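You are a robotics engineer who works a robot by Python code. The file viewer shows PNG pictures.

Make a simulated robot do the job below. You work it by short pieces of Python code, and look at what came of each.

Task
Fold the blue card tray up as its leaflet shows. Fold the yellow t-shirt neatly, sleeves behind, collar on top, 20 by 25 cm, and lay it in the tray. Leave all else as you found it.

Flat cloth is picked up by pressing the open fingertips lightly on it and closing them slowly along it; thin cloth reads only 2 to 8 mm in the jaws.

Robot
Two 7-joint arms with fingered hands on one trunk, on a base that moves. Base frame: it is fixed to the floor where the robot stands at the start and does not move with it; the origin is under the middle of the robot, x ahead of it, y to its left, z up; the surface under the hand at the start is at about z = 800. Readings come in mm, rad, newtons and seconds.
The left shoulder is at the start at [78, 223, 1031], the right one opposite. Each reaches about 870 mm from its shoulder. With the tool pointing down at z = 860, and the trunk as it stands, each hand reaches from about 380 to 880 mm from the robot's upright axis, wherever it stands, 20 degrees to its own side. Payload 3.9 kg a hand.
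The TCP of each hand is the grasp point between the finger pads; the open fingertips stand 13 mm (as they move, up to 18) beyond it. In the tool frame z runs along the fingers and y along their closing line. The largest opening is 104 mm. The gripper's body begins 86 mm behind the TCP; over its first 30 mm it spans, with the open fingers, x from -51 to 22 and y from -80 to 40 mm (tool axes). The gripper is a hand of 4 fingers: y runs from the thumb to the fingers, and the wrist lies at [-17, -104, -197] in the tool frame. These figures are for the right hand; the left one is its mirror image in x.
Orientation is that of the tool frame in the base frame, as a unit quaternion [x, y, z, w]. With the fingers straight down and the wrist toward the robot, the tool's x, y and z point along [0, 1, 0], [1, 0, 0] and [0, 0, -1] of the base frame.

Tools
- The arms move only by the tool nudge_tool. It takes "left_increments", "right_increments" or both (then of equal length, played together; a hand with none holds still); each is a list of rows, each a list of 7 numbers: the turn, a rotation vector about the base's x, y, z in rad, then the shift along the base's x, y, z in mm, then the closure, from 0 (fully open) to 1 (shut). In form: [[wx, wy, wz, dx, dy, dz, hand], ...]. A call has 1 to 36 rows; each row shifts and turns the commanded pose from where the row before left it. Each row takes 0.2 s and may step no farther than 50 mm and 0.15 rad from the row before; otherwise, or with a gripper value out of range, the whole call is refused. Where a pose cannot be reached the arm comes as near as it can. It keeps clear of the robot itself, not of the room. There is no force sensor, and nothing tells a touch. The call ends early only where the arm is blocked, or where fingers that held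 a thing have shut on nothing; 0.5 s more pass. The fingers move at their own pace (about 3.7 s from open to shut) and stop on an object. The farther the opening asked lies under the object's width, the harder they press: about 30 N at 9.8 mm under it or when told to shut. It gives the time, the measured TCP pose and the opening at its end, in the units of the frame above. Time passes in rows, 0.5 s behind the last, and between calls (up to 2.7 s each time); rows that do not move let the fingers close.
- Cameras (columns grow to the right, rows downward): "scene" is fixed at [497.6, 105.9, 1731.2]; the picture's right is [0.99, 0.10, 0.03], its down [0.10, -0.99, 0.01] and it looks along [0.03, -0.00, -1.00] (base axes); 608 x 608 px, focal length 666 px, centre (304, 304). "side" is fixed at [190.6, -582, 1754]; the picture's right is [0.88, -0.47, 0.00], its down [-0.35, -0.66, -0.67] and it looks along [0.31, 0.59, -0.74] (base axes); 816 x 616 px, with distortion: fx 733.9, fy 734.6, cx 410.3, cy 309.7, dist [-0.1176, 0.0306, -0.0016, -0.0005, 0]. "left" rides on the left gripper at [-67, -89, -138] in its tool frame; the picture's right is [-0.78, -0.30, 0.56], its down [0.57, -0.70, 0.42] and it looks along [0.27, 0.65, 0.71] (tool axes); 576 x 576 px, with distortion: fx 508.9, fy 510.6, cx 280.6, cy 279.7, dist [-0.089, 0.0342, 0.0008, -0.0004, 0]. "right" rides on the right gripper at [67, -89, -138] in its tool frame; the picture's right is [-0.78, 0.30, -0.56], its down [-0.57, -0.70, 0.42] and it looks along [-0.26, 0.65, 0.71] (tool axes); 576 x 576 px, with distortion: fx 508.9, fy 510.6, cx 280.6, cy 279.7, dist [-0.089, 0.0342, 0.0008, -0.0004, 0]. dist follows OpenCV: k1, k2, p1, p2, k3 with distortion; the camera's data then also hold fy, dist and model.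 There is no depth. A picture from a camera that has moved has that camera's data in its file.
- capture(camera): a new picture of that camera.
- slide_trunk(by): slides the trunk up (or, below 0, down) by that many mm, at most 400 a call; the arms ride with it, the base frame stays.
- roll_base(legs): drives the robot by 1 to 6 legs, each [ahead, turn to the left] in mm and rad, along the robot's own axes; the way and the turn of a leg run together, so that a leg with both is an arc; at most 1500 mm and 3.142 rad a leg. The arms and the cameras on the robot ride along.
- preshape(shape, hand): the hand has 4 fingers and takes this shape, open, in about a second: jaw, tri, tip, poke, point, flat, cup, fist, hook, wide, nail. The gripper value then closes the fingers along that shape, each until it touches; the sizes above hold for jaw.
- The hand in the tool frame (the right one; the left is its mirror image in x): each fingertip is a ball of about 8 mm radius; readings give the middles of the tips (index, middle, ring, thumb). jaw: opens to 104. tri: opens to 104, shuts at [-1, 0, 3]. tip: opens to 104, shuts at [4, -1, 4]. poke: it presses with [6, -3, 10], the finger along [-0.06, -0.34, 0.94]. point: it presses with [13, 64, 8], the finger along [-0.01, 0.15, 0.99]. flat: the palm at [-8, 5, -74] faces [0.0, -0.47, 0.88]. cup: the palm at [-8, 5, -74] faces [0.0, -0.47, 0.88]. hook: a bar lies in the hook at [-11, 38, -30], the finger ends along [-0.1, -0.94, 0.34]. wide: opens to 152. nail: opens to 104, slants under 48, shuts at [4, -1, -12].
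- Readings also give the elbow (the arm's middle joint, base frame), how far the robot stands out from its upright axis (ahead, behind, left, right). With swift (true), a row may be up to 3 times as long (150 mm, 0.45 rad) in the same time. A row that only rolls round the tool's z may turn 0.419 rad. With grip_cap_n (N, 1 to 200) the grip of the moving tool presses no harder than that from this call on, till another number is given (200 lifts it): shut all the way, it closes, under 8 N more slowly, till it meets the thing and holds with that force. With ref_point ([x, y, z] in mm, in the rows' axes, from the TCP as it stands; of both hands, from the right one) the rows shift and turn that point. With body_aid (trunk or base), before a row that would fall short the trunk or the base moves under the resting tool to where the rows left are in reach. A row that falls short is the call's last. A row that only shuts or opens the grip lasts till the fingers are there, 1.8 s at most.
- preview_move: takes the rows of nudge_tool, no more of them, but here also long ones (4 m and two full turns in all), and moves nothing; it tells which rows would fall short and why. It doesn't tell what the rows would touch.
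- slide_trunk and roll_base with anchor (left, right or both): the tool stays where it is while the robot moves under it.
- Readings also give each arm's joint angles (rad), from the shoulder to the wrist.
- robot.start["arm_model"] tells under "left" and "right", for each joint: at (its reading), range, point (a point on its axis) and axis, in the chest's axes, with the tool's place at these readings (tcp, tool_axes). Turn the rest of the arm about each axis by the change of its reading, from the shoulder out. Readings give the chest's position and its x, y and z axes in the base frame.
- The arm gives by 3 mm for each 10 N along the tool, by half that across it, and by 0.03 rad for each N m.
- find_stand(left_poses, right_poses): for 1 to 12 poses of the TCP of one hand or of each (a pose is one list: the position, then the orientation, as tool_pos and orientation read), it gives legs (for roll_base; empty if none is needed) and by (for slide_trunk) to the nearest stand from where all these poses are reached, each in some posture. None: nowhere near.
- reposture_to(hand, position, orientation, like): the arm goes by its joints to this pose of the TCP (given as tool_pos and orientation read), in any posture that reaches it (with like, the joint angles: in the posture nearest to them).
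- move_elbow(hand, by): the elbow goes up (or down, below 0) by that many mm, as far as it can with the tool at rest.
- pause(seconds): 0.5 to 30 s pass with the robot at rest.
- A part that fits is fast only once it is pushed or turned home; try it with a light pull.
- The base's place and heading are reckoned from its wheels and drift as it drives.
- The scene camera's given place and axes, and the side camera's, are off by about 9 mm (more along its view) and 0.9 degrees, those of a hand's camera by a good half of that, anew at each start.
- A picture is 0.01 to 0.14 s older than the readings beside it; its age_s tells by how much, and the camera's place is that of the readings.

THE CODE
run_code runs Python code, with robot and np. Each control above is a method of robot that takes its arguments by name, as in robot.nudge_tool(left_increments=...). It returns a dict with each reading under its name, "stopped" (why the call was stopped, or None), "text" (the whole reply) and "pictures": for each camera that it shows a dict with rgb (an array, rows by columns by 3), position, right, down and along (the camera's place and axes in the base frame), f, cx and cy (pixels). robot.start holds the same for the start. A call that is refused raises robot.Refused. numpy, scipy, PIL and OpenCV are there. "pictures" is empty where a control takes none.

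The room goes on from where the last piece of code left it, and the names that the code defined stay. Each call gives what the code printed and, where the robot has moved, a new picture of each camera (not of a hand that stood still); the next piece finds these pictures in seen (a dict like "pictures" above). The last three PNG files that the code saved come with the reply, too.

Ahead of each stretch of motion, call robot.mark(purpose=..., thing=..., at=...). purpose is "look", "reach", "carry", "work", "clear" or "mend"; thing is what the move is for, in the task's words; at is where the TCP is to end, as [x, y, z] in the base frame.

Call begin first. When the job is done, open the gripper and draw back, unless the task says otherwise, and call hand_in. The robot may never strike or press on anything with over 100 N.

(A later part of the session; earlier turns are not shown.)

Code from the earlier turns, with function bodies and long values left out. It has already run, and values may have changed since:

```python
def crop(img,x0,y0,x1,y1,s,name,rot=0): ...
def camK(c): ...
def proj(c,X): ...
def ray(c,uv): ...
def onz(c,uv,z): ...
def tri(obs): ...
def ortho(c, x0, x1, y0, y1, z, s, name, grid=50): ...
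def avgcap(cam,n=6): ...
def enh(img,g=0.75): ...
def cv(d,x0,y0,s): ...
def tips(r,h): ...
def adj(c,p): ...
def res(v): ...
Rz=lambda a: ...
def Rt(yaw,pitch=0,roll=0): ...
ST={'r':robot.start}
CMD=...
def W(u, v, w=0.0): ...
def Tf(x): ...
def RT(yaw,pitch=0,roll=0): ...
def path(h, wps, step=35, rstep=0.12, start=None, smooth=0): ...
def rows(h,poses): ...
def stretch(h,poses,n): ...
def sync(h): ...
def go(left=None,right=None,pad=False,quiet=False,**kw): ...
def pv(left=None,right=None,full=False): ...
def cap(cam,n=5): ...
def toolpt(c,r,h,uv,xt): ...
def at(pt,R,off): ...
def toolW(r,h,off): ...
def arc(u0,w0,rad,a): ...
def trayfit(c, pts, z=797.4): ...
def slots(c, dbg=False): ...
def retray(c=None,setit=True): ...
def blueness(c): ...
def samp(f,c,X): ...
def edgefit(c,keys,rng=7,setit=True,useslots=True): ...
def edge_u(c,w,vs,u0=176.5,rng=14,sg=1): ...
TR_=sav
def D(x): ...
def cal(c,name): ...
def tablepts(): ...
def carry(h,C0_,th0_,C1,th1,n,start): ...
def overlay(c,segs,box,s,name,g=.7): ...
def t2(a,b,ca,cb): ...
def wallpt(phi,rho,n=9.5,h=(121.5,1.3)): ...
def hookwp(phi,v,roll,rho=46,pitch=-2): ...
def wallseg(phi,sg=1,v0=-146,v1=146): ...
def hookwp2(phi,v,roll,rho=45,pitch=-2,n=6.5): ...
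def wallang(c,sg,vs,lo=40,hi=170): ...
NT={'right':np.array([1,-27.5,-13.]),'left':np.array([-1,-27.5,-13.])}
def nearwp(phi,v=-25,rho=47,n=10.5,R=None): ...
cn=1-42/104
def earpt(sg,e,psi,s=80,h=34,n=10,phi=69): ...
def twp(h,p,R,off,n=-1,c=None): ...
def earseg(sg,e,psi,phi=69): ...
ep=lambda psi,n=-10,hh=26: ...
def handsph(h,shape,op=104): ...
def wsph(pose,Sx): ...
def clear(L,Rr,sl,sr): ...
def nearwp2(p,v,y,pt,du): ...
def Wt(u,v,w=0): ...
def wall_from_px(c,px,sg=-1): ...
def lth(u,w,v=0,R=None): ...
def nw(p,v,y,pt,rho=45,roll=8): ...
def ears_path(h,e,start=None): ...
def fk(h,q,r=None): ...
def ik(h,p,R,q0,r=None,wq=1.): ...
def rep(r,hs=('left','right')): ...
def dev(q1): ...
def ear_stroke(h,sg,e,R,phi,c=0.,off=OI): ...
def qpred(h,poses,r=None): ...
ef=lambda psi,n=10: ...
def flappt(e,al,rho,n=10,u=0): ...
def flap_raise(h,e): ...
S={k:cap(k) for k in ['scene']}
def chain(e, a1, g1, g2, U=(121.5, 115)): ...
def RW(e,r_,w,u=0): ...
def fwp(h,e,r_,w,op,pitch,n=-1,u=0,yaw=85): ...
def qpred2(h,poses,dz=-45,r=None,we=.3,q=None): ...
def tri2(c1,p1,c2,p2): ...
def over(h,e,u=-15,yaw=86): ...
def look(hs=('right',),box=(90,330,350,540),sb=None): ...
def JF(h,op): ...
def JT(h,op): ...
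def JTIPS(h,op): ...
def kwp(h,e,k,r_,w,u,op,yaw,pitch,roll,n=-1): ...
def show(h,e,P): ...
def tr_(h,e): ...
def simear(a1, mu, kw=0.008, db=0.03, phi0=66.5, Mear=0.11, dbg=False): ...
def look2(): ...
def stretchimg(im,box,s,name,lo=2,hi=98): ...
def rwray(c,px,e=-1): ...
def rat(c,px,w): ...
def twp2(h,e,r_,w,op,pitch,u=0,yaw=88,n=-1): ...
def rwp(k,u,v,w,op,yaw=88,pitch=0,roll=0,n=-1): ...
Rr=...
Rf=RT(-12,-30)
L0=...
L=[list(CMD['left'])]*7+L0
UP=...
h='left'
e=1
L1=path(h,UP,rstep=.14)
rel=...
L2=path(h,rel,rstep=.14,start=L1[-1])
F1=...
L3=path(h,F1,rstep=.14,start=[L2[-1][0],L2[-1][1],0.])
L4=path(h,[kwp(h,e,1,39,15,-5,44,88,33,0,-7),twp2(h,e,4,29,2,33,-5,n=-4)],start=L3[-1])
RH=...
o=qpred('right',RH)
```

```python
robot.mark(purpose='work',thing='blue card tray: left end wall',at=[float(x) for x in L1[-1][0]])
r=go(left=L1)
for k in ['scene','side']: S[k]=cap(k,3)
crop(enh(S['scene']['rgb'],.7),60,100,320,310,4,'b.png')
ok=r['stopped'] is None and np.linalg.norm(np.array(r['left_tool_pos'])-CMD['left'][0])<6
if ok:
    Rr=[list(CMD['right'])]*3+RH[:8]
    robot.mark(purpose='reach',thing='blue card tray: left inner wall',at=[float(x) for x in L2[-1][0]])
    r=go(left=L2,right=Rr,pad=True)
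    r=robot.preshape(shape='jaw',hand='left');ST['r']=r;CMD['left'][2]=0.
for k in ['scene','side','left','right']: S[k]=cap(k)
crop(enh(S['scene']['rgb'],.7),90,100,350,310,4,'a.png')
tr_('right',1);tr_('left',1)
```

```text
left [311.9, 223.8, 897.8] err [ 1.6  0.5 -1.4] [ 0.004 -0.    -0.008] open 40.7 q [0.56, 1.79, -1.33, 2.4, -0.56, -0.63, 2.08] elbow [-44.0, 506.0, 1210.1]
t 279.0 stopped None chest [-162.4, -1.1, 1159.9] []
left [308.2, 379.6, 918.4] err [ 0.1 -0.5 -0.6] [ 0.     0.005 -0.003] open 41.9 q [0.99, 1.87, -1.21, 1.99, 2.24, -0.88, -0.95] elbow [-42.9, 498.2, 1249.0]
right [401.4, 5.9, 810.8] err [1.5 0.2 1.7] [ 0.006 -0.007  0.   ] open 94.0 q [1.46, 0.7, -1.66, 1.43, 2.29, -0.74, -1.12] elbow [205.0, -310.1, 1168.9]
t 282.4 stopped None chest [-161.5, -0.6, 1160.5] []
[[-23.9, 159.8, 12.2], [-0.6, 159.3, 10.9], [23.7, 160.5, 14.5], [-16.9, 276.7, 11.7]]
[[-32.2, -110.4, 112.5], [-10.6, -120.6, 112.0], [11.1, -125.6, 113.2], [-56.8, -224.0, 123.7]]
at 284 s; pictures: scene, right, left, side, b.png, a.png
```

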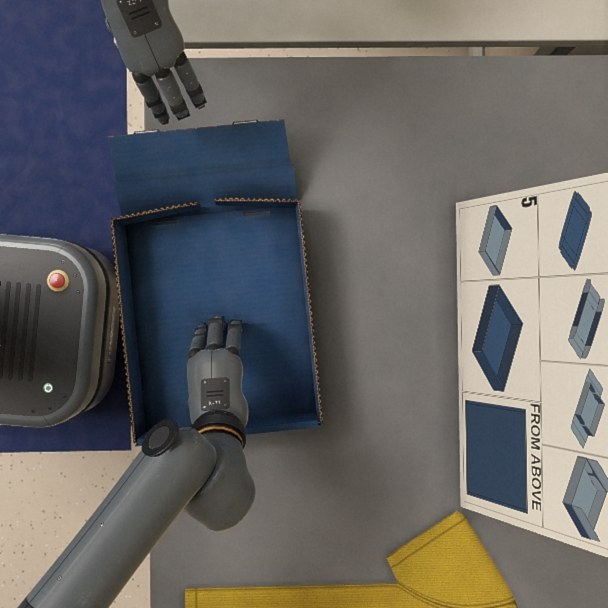

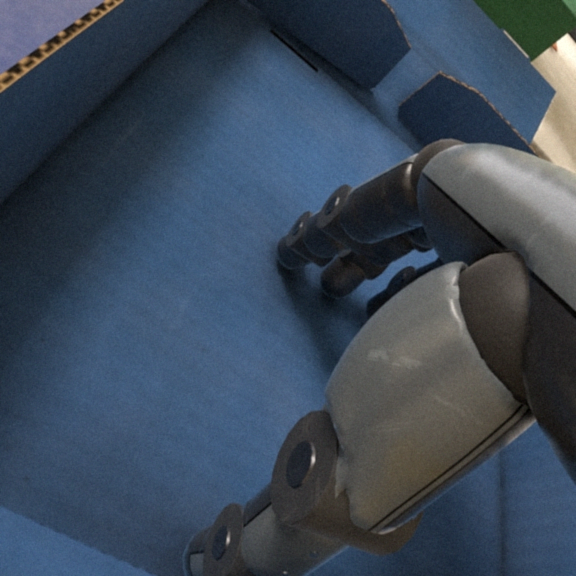

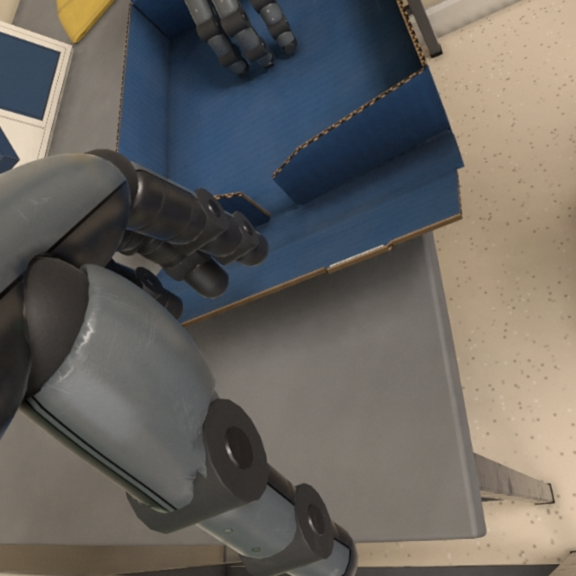

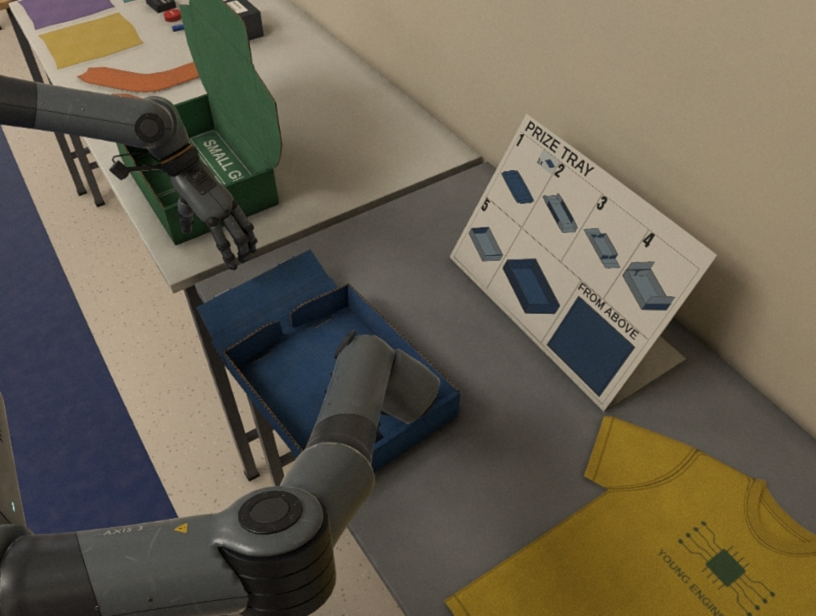

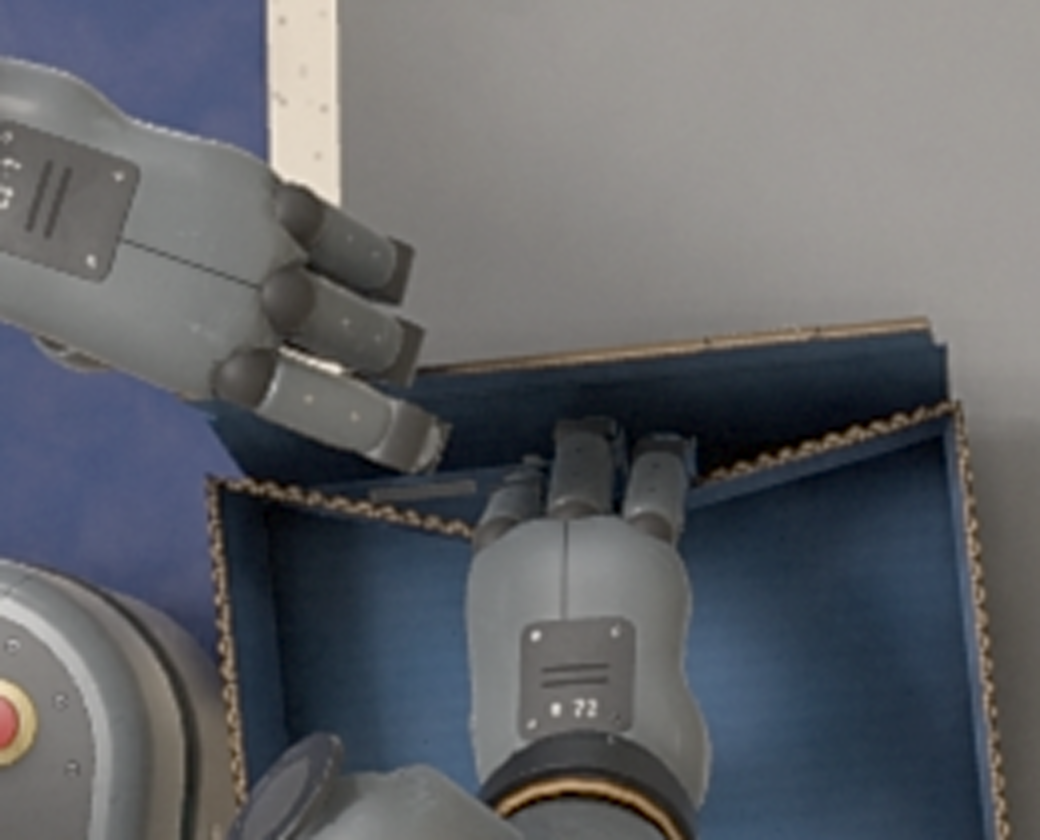

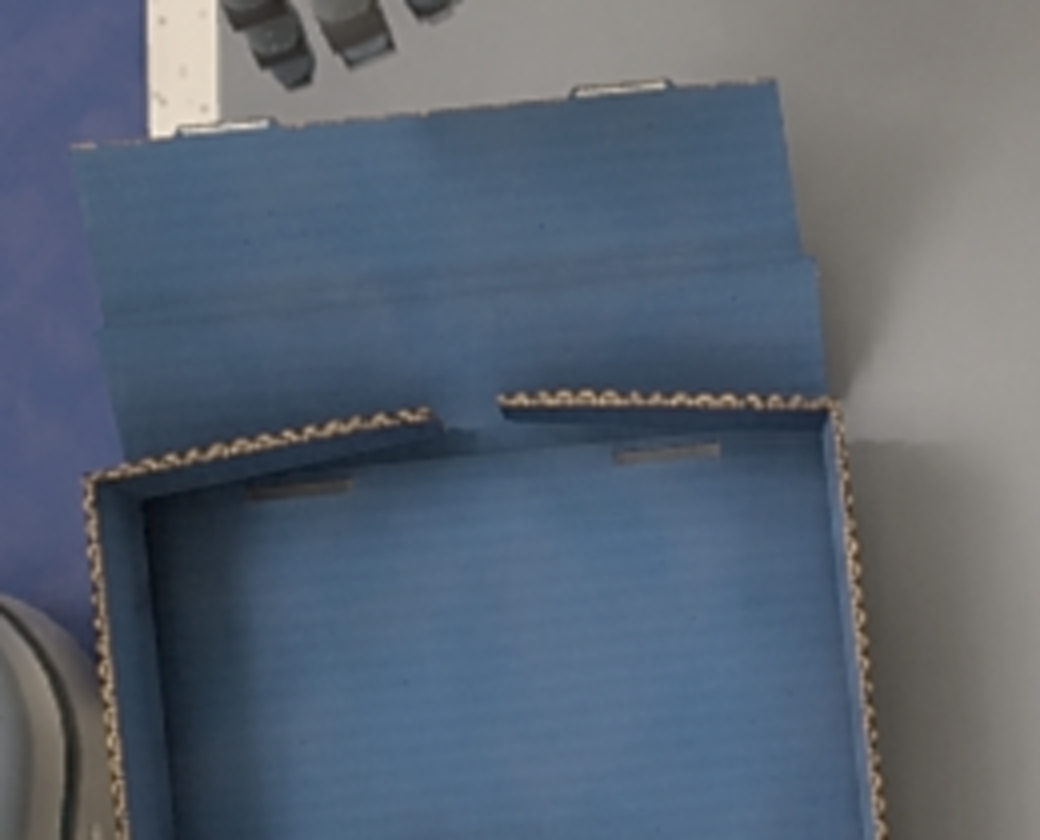

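```python
c=S['scene']
a=onz(c,[(90+300/4,100+489/4)],797.4)[0];b=onz(c,[(90+666/4,100+454.5/4)],797.4)[0]
Cn,th,er=trayfit(c,{(-63.5,142.4):(90+300/4,100+489/4),(63.5,142.4):(90+666/4,100+454.5/4)});print(Cn,th,er)
sl=slots(c,True)
a=onz(c,[(135,446)],797.4+59)[0];b=onz(c,[(321.5,425.5)],797.4+59)[0];print(np.degrees(np.arctan2(*(b-a)[[1,0]])))
TR_['C'],TR_['th']=Cn,th;print(Tf(a),Tf(b))
for a,b in[((90+72/4,100+145/4),(462,217)),((90+226/4,100+124/4),(358,259))]:
    X,g=tri([(S['scene'],a),(S['left'],b)]);q=Tf(X);print(q.round(1),g,'r',round(149.5-q[1],1),np.degrees(np.arctan2(q[2]-1.3,q[1]-149.5)))
print(Tf(onz(S['left'],[(425,66)],797.4+56)[0]))
tr_('left',1)
```

```text
[405.6620597   75.50216073 797.4       ] 10.12890052987971 0.1420614072145554
-63.5 -142.4 0.2 -8.75 -1.75
-63.5 142.4 0.84 3.75 0.25
63.5 -142.4 0.39 -6.25 5.75
63.5 142.4 0.89 3.75 0.25
10.626869876494881
[-119.24588382 -149.64740151   59.        ] [ 122.80312245 -147.54365108   59.        ]
[-114.5  249.4   65.3] [0.8, 0.8] r -99.9 32.65901362649168
[-64.5 251.5  65.8] [0.4, 0.4] r -102.0 32.31430834662627
[-120.5743787   144.31541832   56.        ]
[[-35.9, -109.9, 112.5], [-14.3, -120.1, 112.0], [7.4, -125.3, 113.2], [-60.9, -223.4, 123.7]]
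at 284 s; pictures: none, as the robot has not moved
```

```python
T=[(-122,86,100,77,4),(-114,58,95,83,3),(-94,62,90,87,2),(-72,82,85,87,2),(-48,99,80,87,2),(-27,107,75,87,2),(-8,109,70,87,2),(9,107,65,87,2),(24,101,60,87,2),(36,91,55,87,1),(44,78,50,87,0),(48,66,45,87,-2),
   (49,55,44,88,-5),(48,47,44,88,-1),(46,39,44,88,6),(43,32,43,88,13),(40,25,43,88,21),(38.5,19,43,88,28),(39,15,44,88,33)]
L=path(h,[kwp(h,e,1,r_,w,-3,op,yw,pt,0) for r_,w,op,yw,pt in T],rstep=.15);print(len(L));show(h,e,L[10:])
Rr=path('right',[(CMD['right'][0]+[0,0,-9],None,None,-2)])
robot.mark(purpose='work',thing='blue card tray: left inner wall',at=[float(x) for x in L[-1][0]])
r=go(left=L,right=Rr,pad=True)
for k in ['scene','side','left','right']: S[k]=cap(k)
crop(enh(S['scene']['rgb'],.7),90,130,350,340,4,'a.png')
crop(enh(S['right']['rgb'],.6),200,0,576,200,3,'b.png')
tr_('left',1)
```

```text
19
[[-23, 45, 77], [-3, 44, 78], [19, 45, 82], [-17, -20, 80]]
[[-23, 49, 65], [-3, 48, 66], [19, 49, 70], [-17, -11, 65]]
[[-23, 49, 54], [-3, 49, 55], [19, 50, 59], [-16, -9, 51]]
[[-23, 48, 46], [-3, 48, 47], [19, 49, 51], [-16, -10, 47]]
[[-23, 46, 38], [-3, 46, 39], [19, 48, 43], [-16, -12, 47]]
[[-23, 43, 31], [-3, 43, 32], [19, 45, 35], [-16, -12, 46]]
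[[-23, 40, 24], [-3, 40, 25], [20, 43, 28], [-15, -13, 47]]
[[-23, 38, 18], [-3, 38, 19], [20, 42, 21], [-15, -11, 47]]
[[-23, 39, 14], [-3, 39, 15], [20, 42, 17], [-15, -9, 48]]
left [367.3, 202.2, 833.8] err [-0.9 -1.4  2. ] [-0.001 -0.005 -0.004] open 45.5 q [1.32, 1.1, -1.56, 1.85, 1.54, -1.14, -0.35] elbow [146.9, 410.9, 1178.9]
right [401.6, 6.3, 811.2] err [ 1.7  0.6 11.1] [ 0.004 -0.011  0.004] open 89.6 q [1.45, 0.69, -1.65, 1.42, 2.28, -0.74, -1.12] elbow [205.0, -308.9, 1167.0]
t 288.0 stopped None chest [-164.1, -0.8, 1160.8] []
[[-23.9, 40.1, 17.2], [-3.5, 40.1, 16.2], [17.5, 42.5, 20.7], [-17.4, -12.3, 52.4]]
at 288 s; pictures: scene, left, side, a.png, b.png
```

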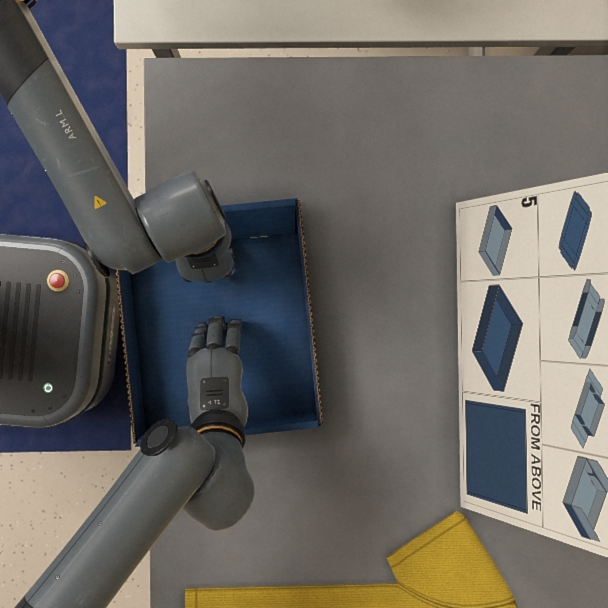

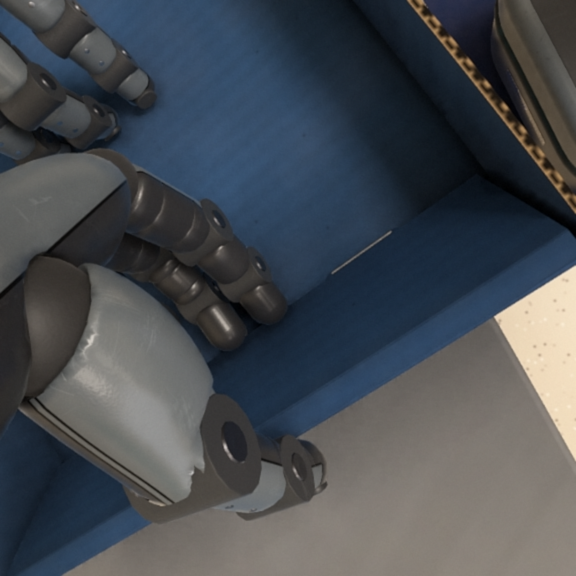

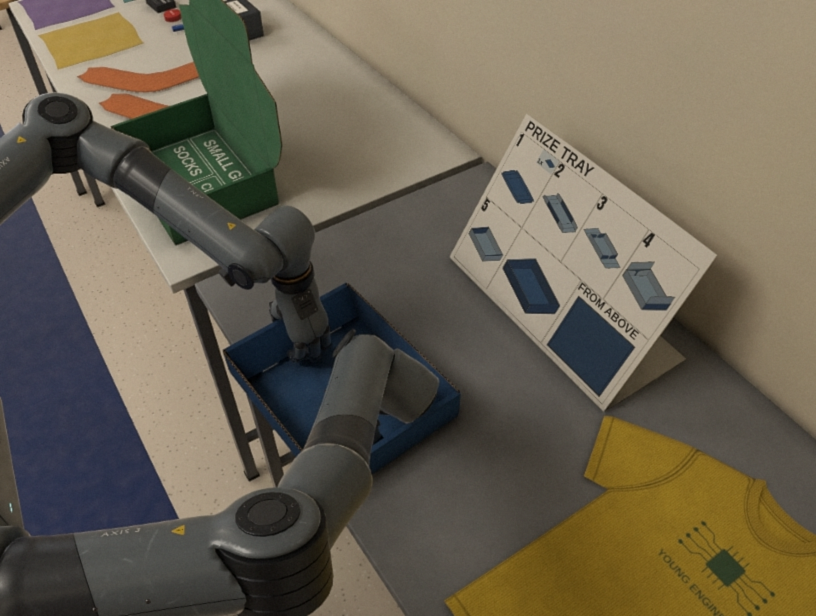

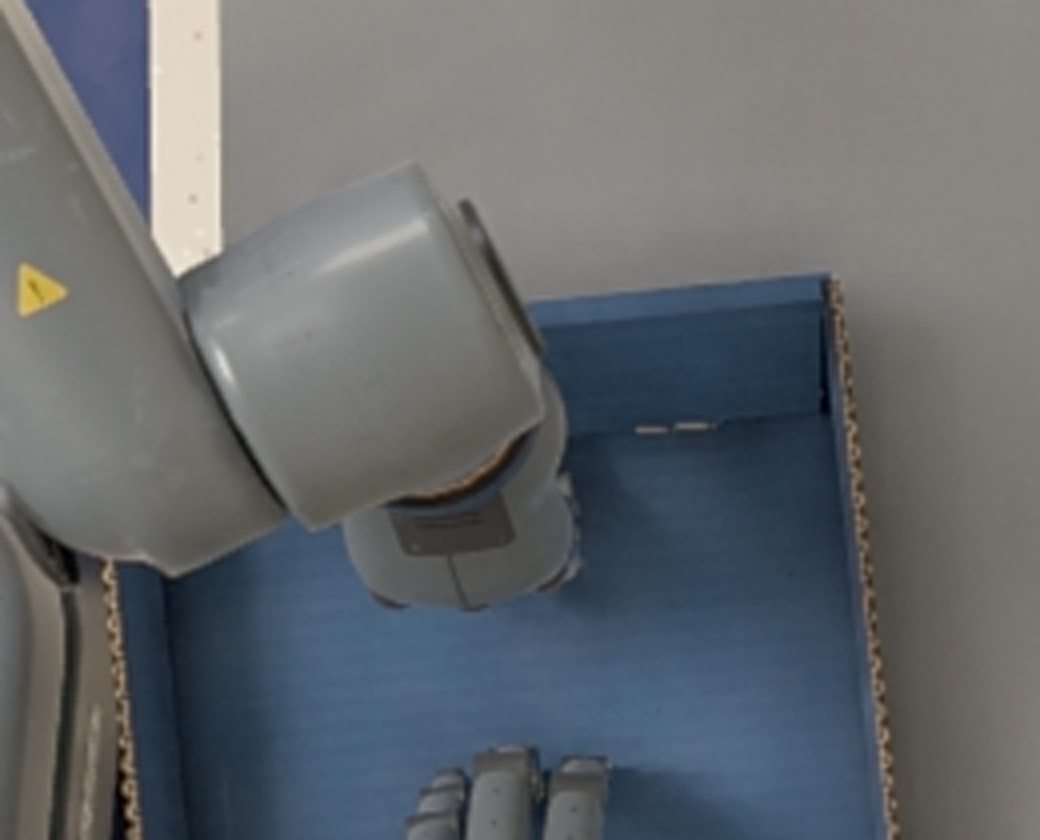

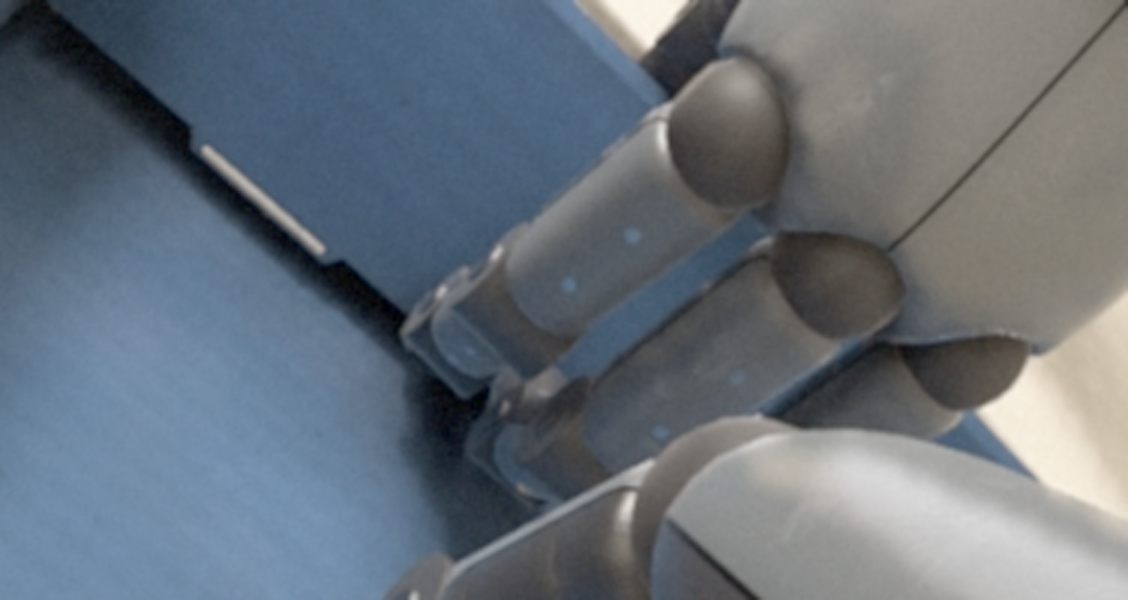

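```python
B=[twp2(h,e,r_,w,op,33,-3) for r_,w,op in[(13,29.5,38.5),(11.5,29,33),(10,28.5,27.5),(8.5,28,22),(7,28,16.5),(5.5,28.5,11),(4.5,29,5.5),(3.5,29,2),(2.5,28,2)]]
L=path(h,B,rstep=.14)
robot.mark(purpose='work',thing='blue card tray: left tabs into their slots',at=[float(x) for x in L[-1][0]])
r=go(left=L)
for k in ['scene','side','left','right']: S[k]=cap(k,9)
crop(enh(S['scene']['rgb'],.7),90,130,350,340,4,'a.png')
crop(enh(S['right']['rgb'],.6),220,0,420,130,5,'b.png')
tr_('left',1)
```

```text
left [365.6, 217.9, 831.0] err [-0.9  2.4  2.7] [-0.007 -0.007 -0.   ] open 25.4 q [1.31, 1.13, -1.55, 1.86, 1.54, -1.12, -0.37] elbow [139.9, 419.1, 1178.9]
t 290.7 stopped None chest [-164.3, 0.6, 1160.9] []
[[-21.9, 14.1, 23.4], [-2.7, 15.9, 22.9], [16.4, 15.8, 24.5], [-14.8, -8.4, 40.7]]
at 291 s; pictures: scene, left, side, a.png, b.png
```

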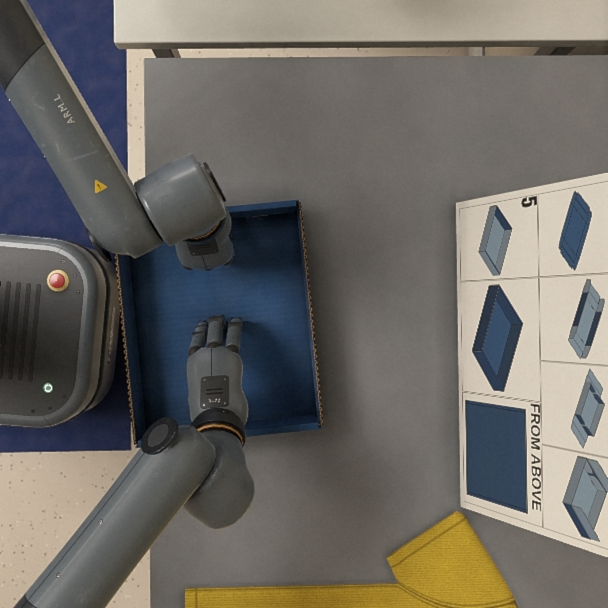

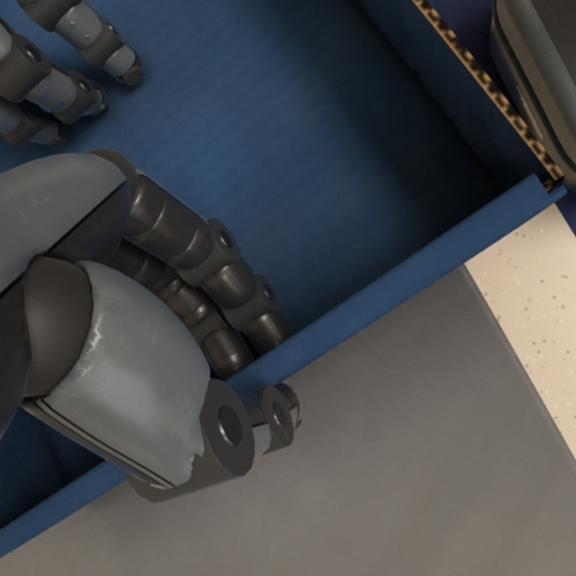

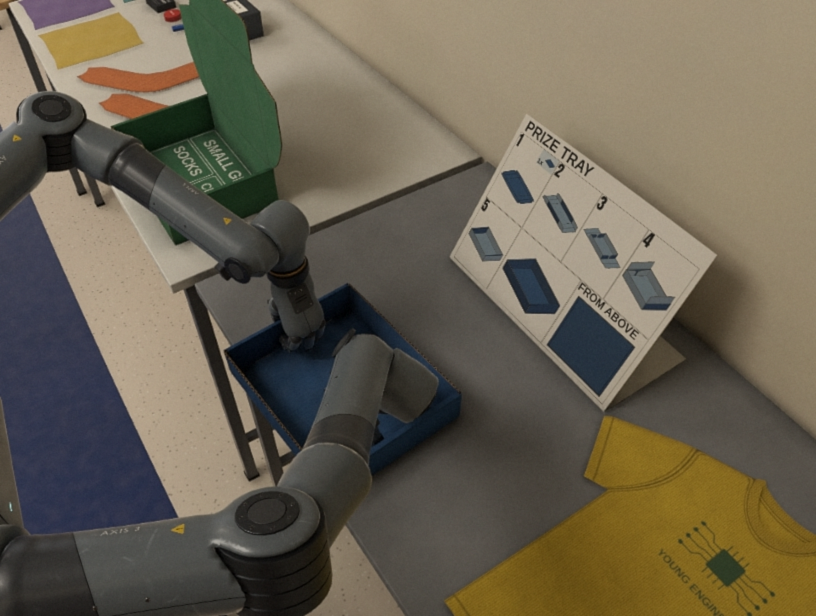

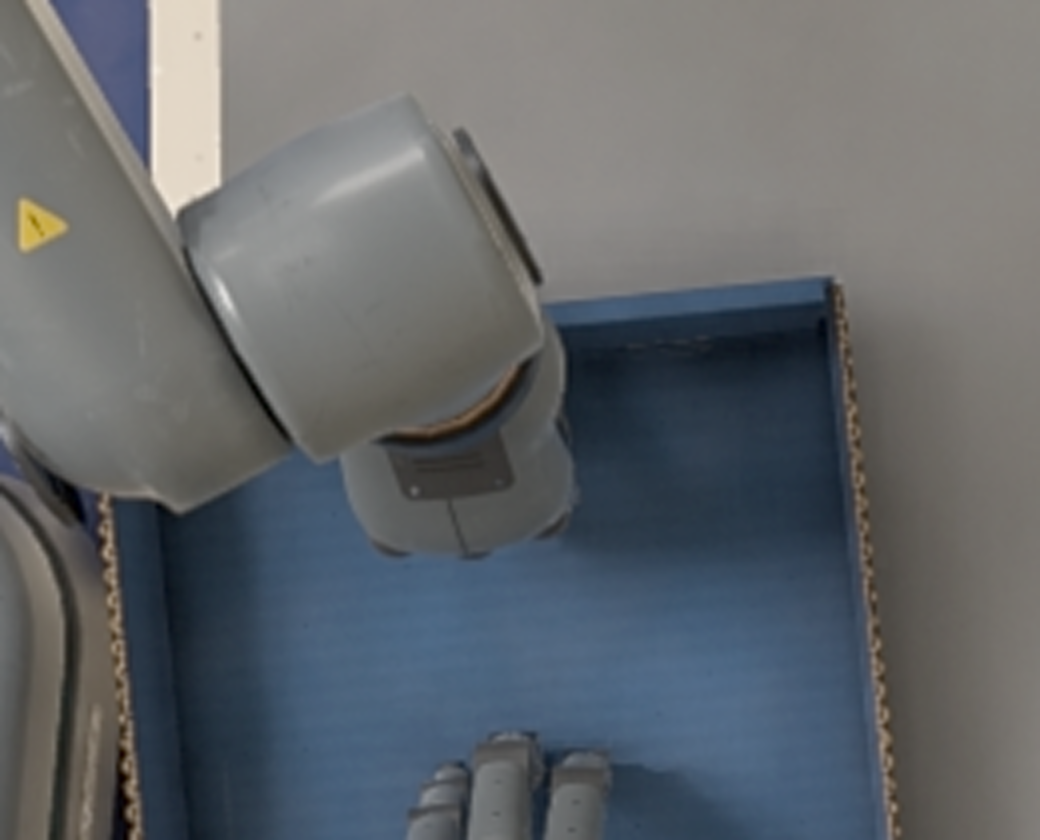

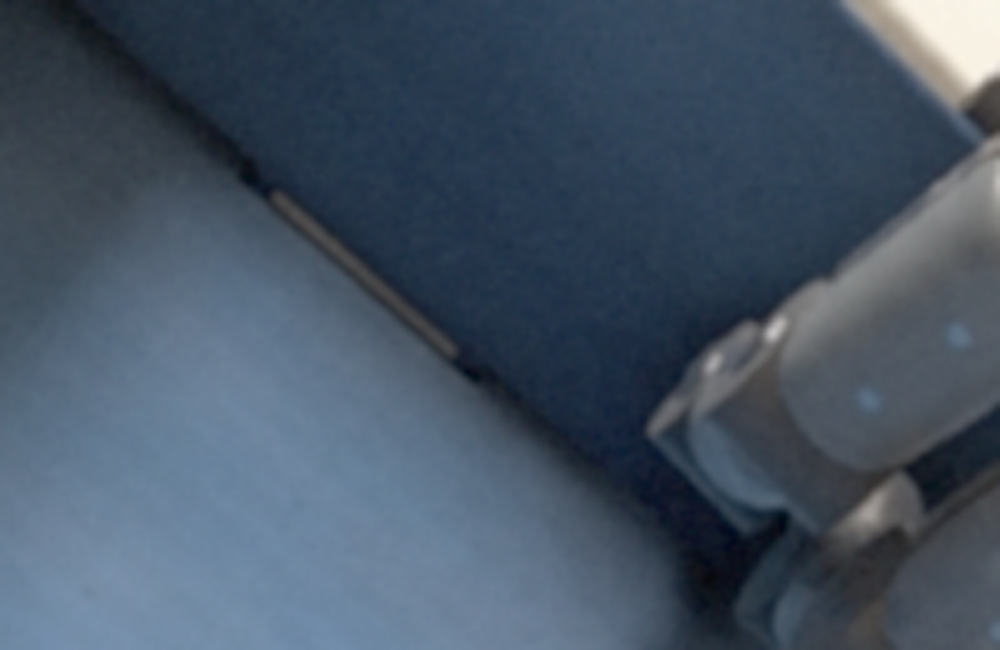

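```python
A=[twp2(h,e,r_,w,op,pt,-3) for r_,w,op,pt in[(2.5,26,7,33),(3,27,13,33),(3,29,19,33),(3,31,25,32),(3,33,31,31),(3,36,37,30),(3,42,43,28)]]
B=[kwp(h,e,1,r_,w,u,op,88,pt,rl) for r_,w,u,op,pt,rl in[(31,46,-2,49,23,0),(30,66,-1,55,17,1),(20,78,0,61,11,2),(7.5,76,0,66,6,3)]]
L=path(h,A+B,rstep=.14)
robot.mark(purpose='work',thing='blue card tray: press the left end top down',at=[float(x) for x in L[-1][0]])
r=go(left=L);tr_('left',1)
for k in ['scene','left','right']: S[k]=cap(k,9)
im1=S['right']['rgb'].copy()
crop(enh(S['right']['rgb'],.6),220,0,520,200,3.5,'b.png')
stretchimg(S['scene']['rgb'],(105,185,325,255),5,'a.png',2,97)
```

```text
left [361.7, 252.4, 883.0] err [-0.5  0.4  0.8] [-0.004 -0.002  0.003] open 63.0 q [1.18, 1.45, -1.34, 1.86, 2.08, -0.95, -0.87] elbow [66.9, 473.1, 1200.1]
t 294.1 stopped None chest [-163.3, 0.0, 1159.9] []
[[-20.2, 7.9, 78.4], [-0.2, 6.4, 76.8], [22.4, 6.8, 79.3], [-14.1, -73.2, 86.5]]
at 295 s; pictures: scene, left, side, b.png, a.png
```

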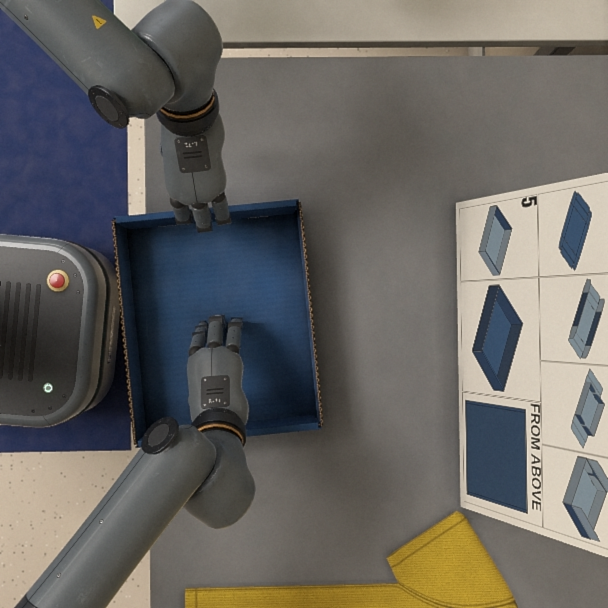

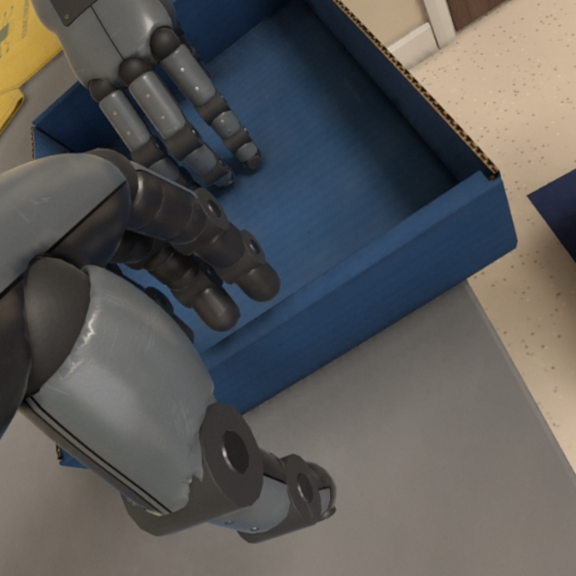

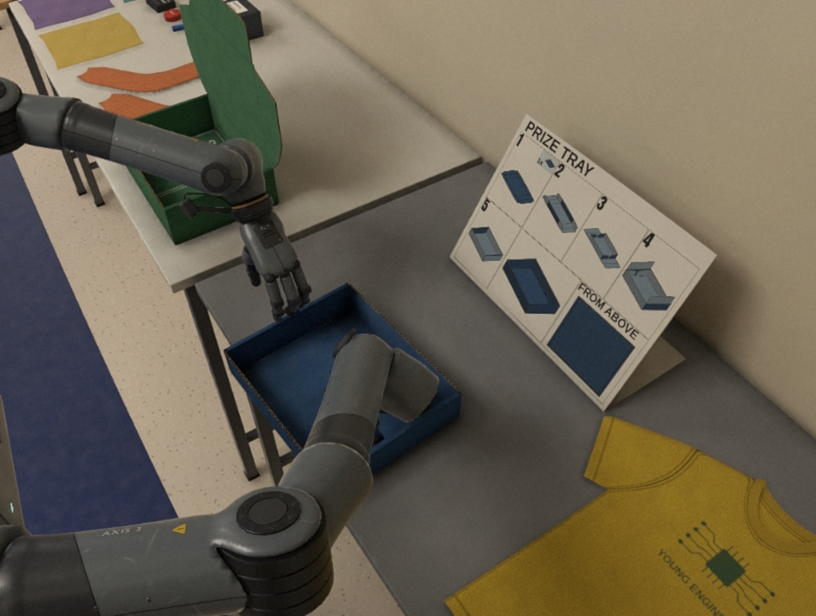

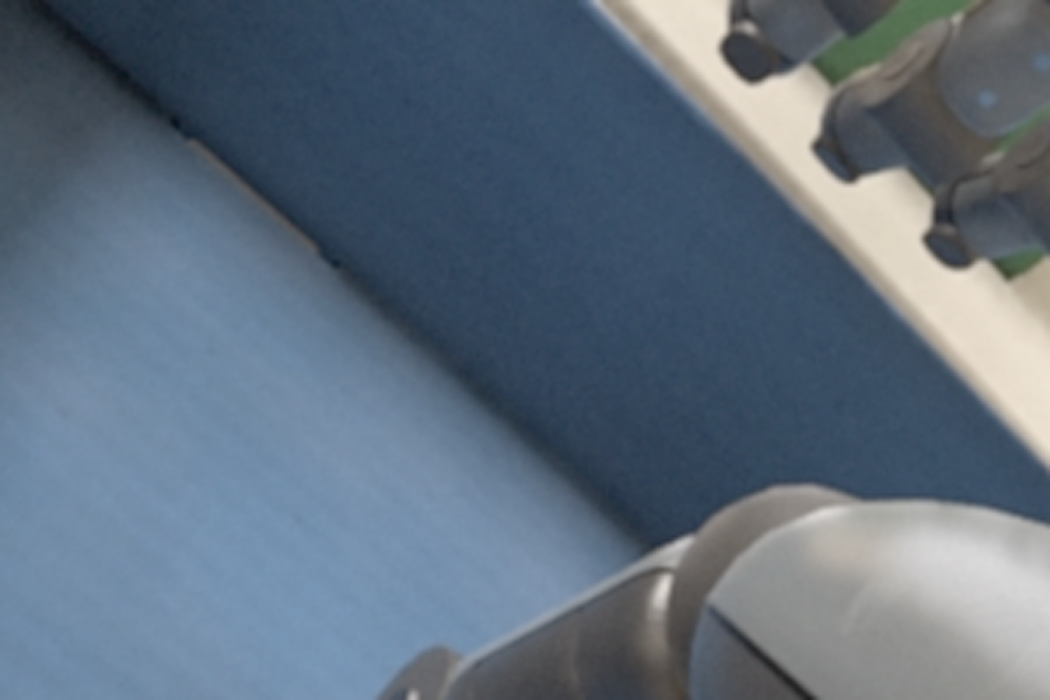

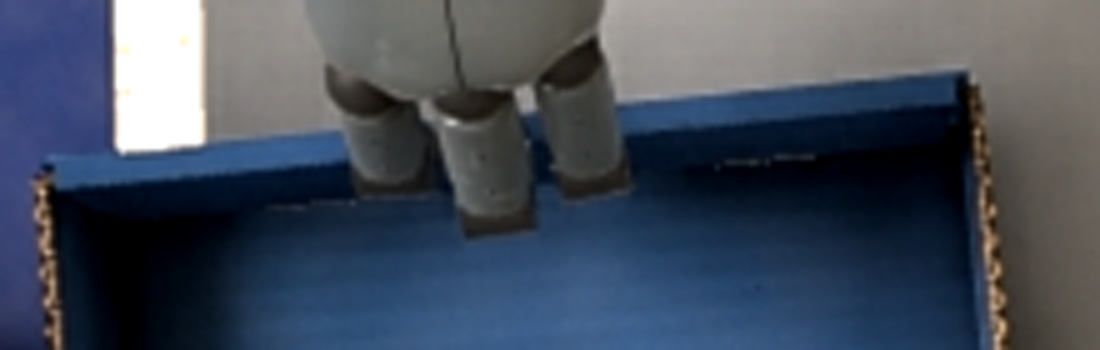

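```python
L=path(h,[kwp(h,e,1,r_,w,0,66,88,6,4) for r_,w in[(6.5,70),(5.5,65),(4.5,60),(3.5,56)]],rstep=.14)
r=go(left=L);tr_('left',1)
for k in ['scene','left','right']: S[k]=cap(k,9)
stretchimg(np.hstack([im1[10:110,240:350],S['right']['rgb'][10:110,240:350]]),(0,0,220,100),5,'b.png',2,99.5)
stretchimg(S['scene']['rgb'],(105,185,325,255),5,'a.png',2,97)
```

```text
left [361.7, 252.4, 872.9] err [ 0.1 -3.6 10.6] [-0.019 -0.018 -0.007] open 64.1 q [1.15, 1.43, -1.33, 1.83, 2.1, -0.94, -0.92] elbow [69.1, 473.1, 1194.3]
t 297.8 stopped None chest [-165.2, -1.3, 1160.0] []
[[-22.4, 8.4, 69.0], [-0.3, 7.0, 69.6], [22.0, 7.2, 69.8], [-13.8, -73.3, 75.7]]
at 298 s; pictures: scene, left, side, b.png, a.png
```

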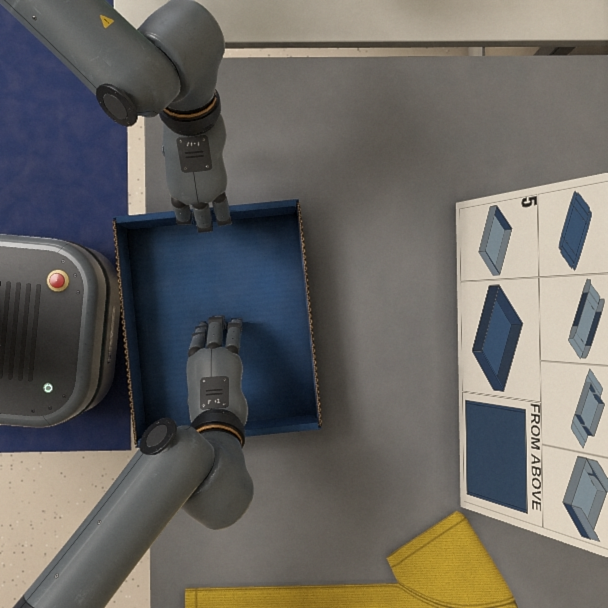

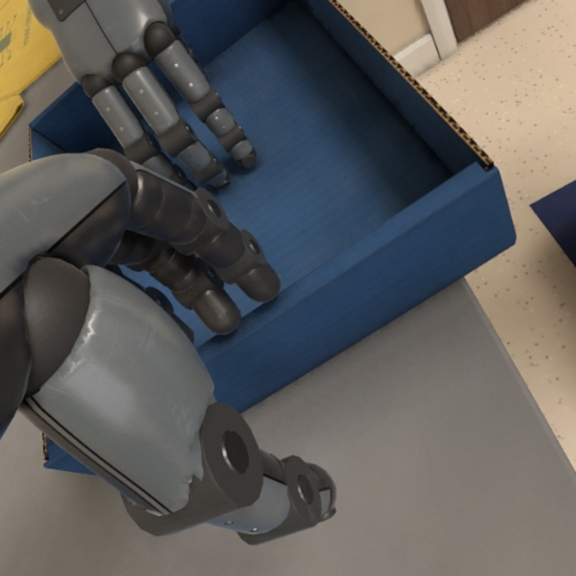

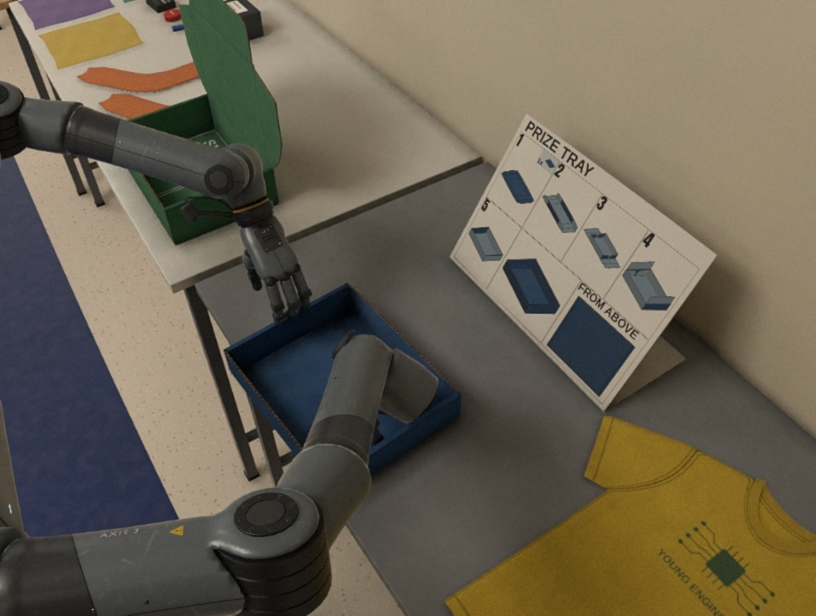

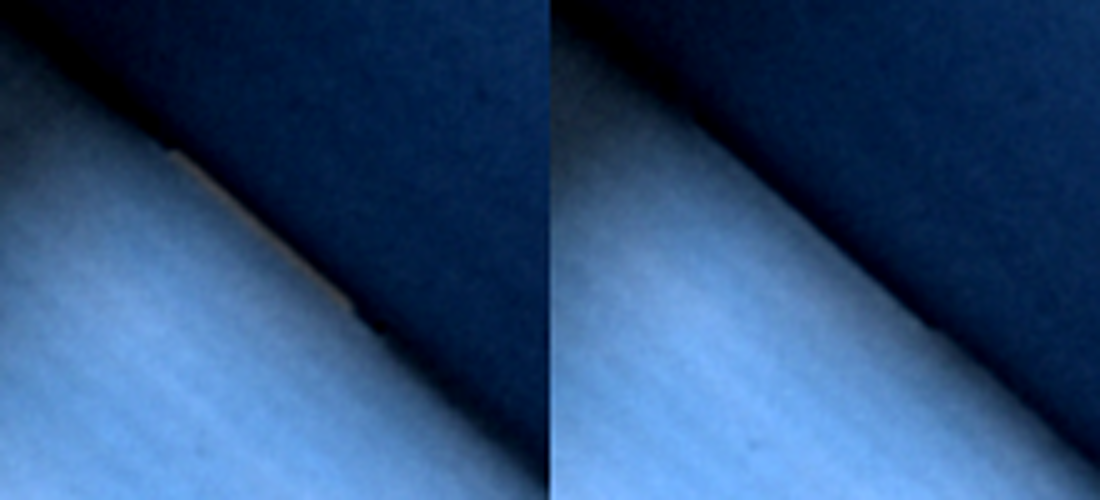

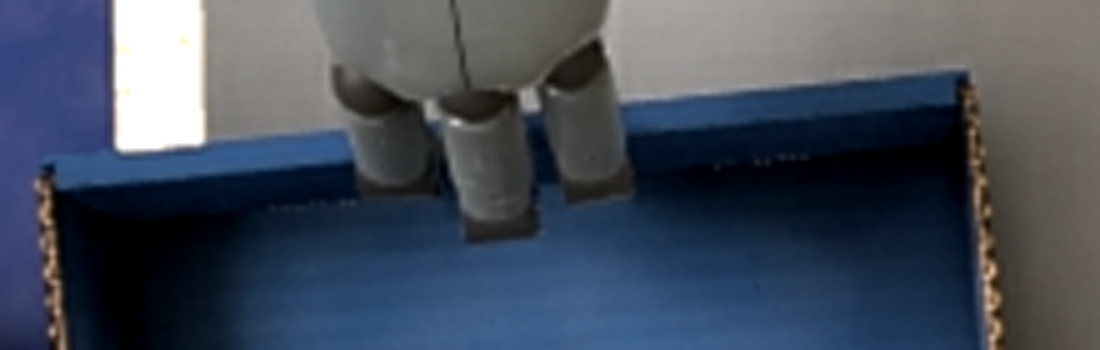

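```python
S['side']=cap('side',20);S['scene']=cap('scene',20)
crop(enh(S['side']['rgb'],.7),560,400,816,616,4,'a.png')
ortho(S['side'],280,1060,-760,-60,797,1.3,'b.png')
crop(enh(S['scene']['rgb'],.7),360,490,608,608,4,'c.png')
```

```text
at 301 s; pictures: a.png, b.png, c.png
```

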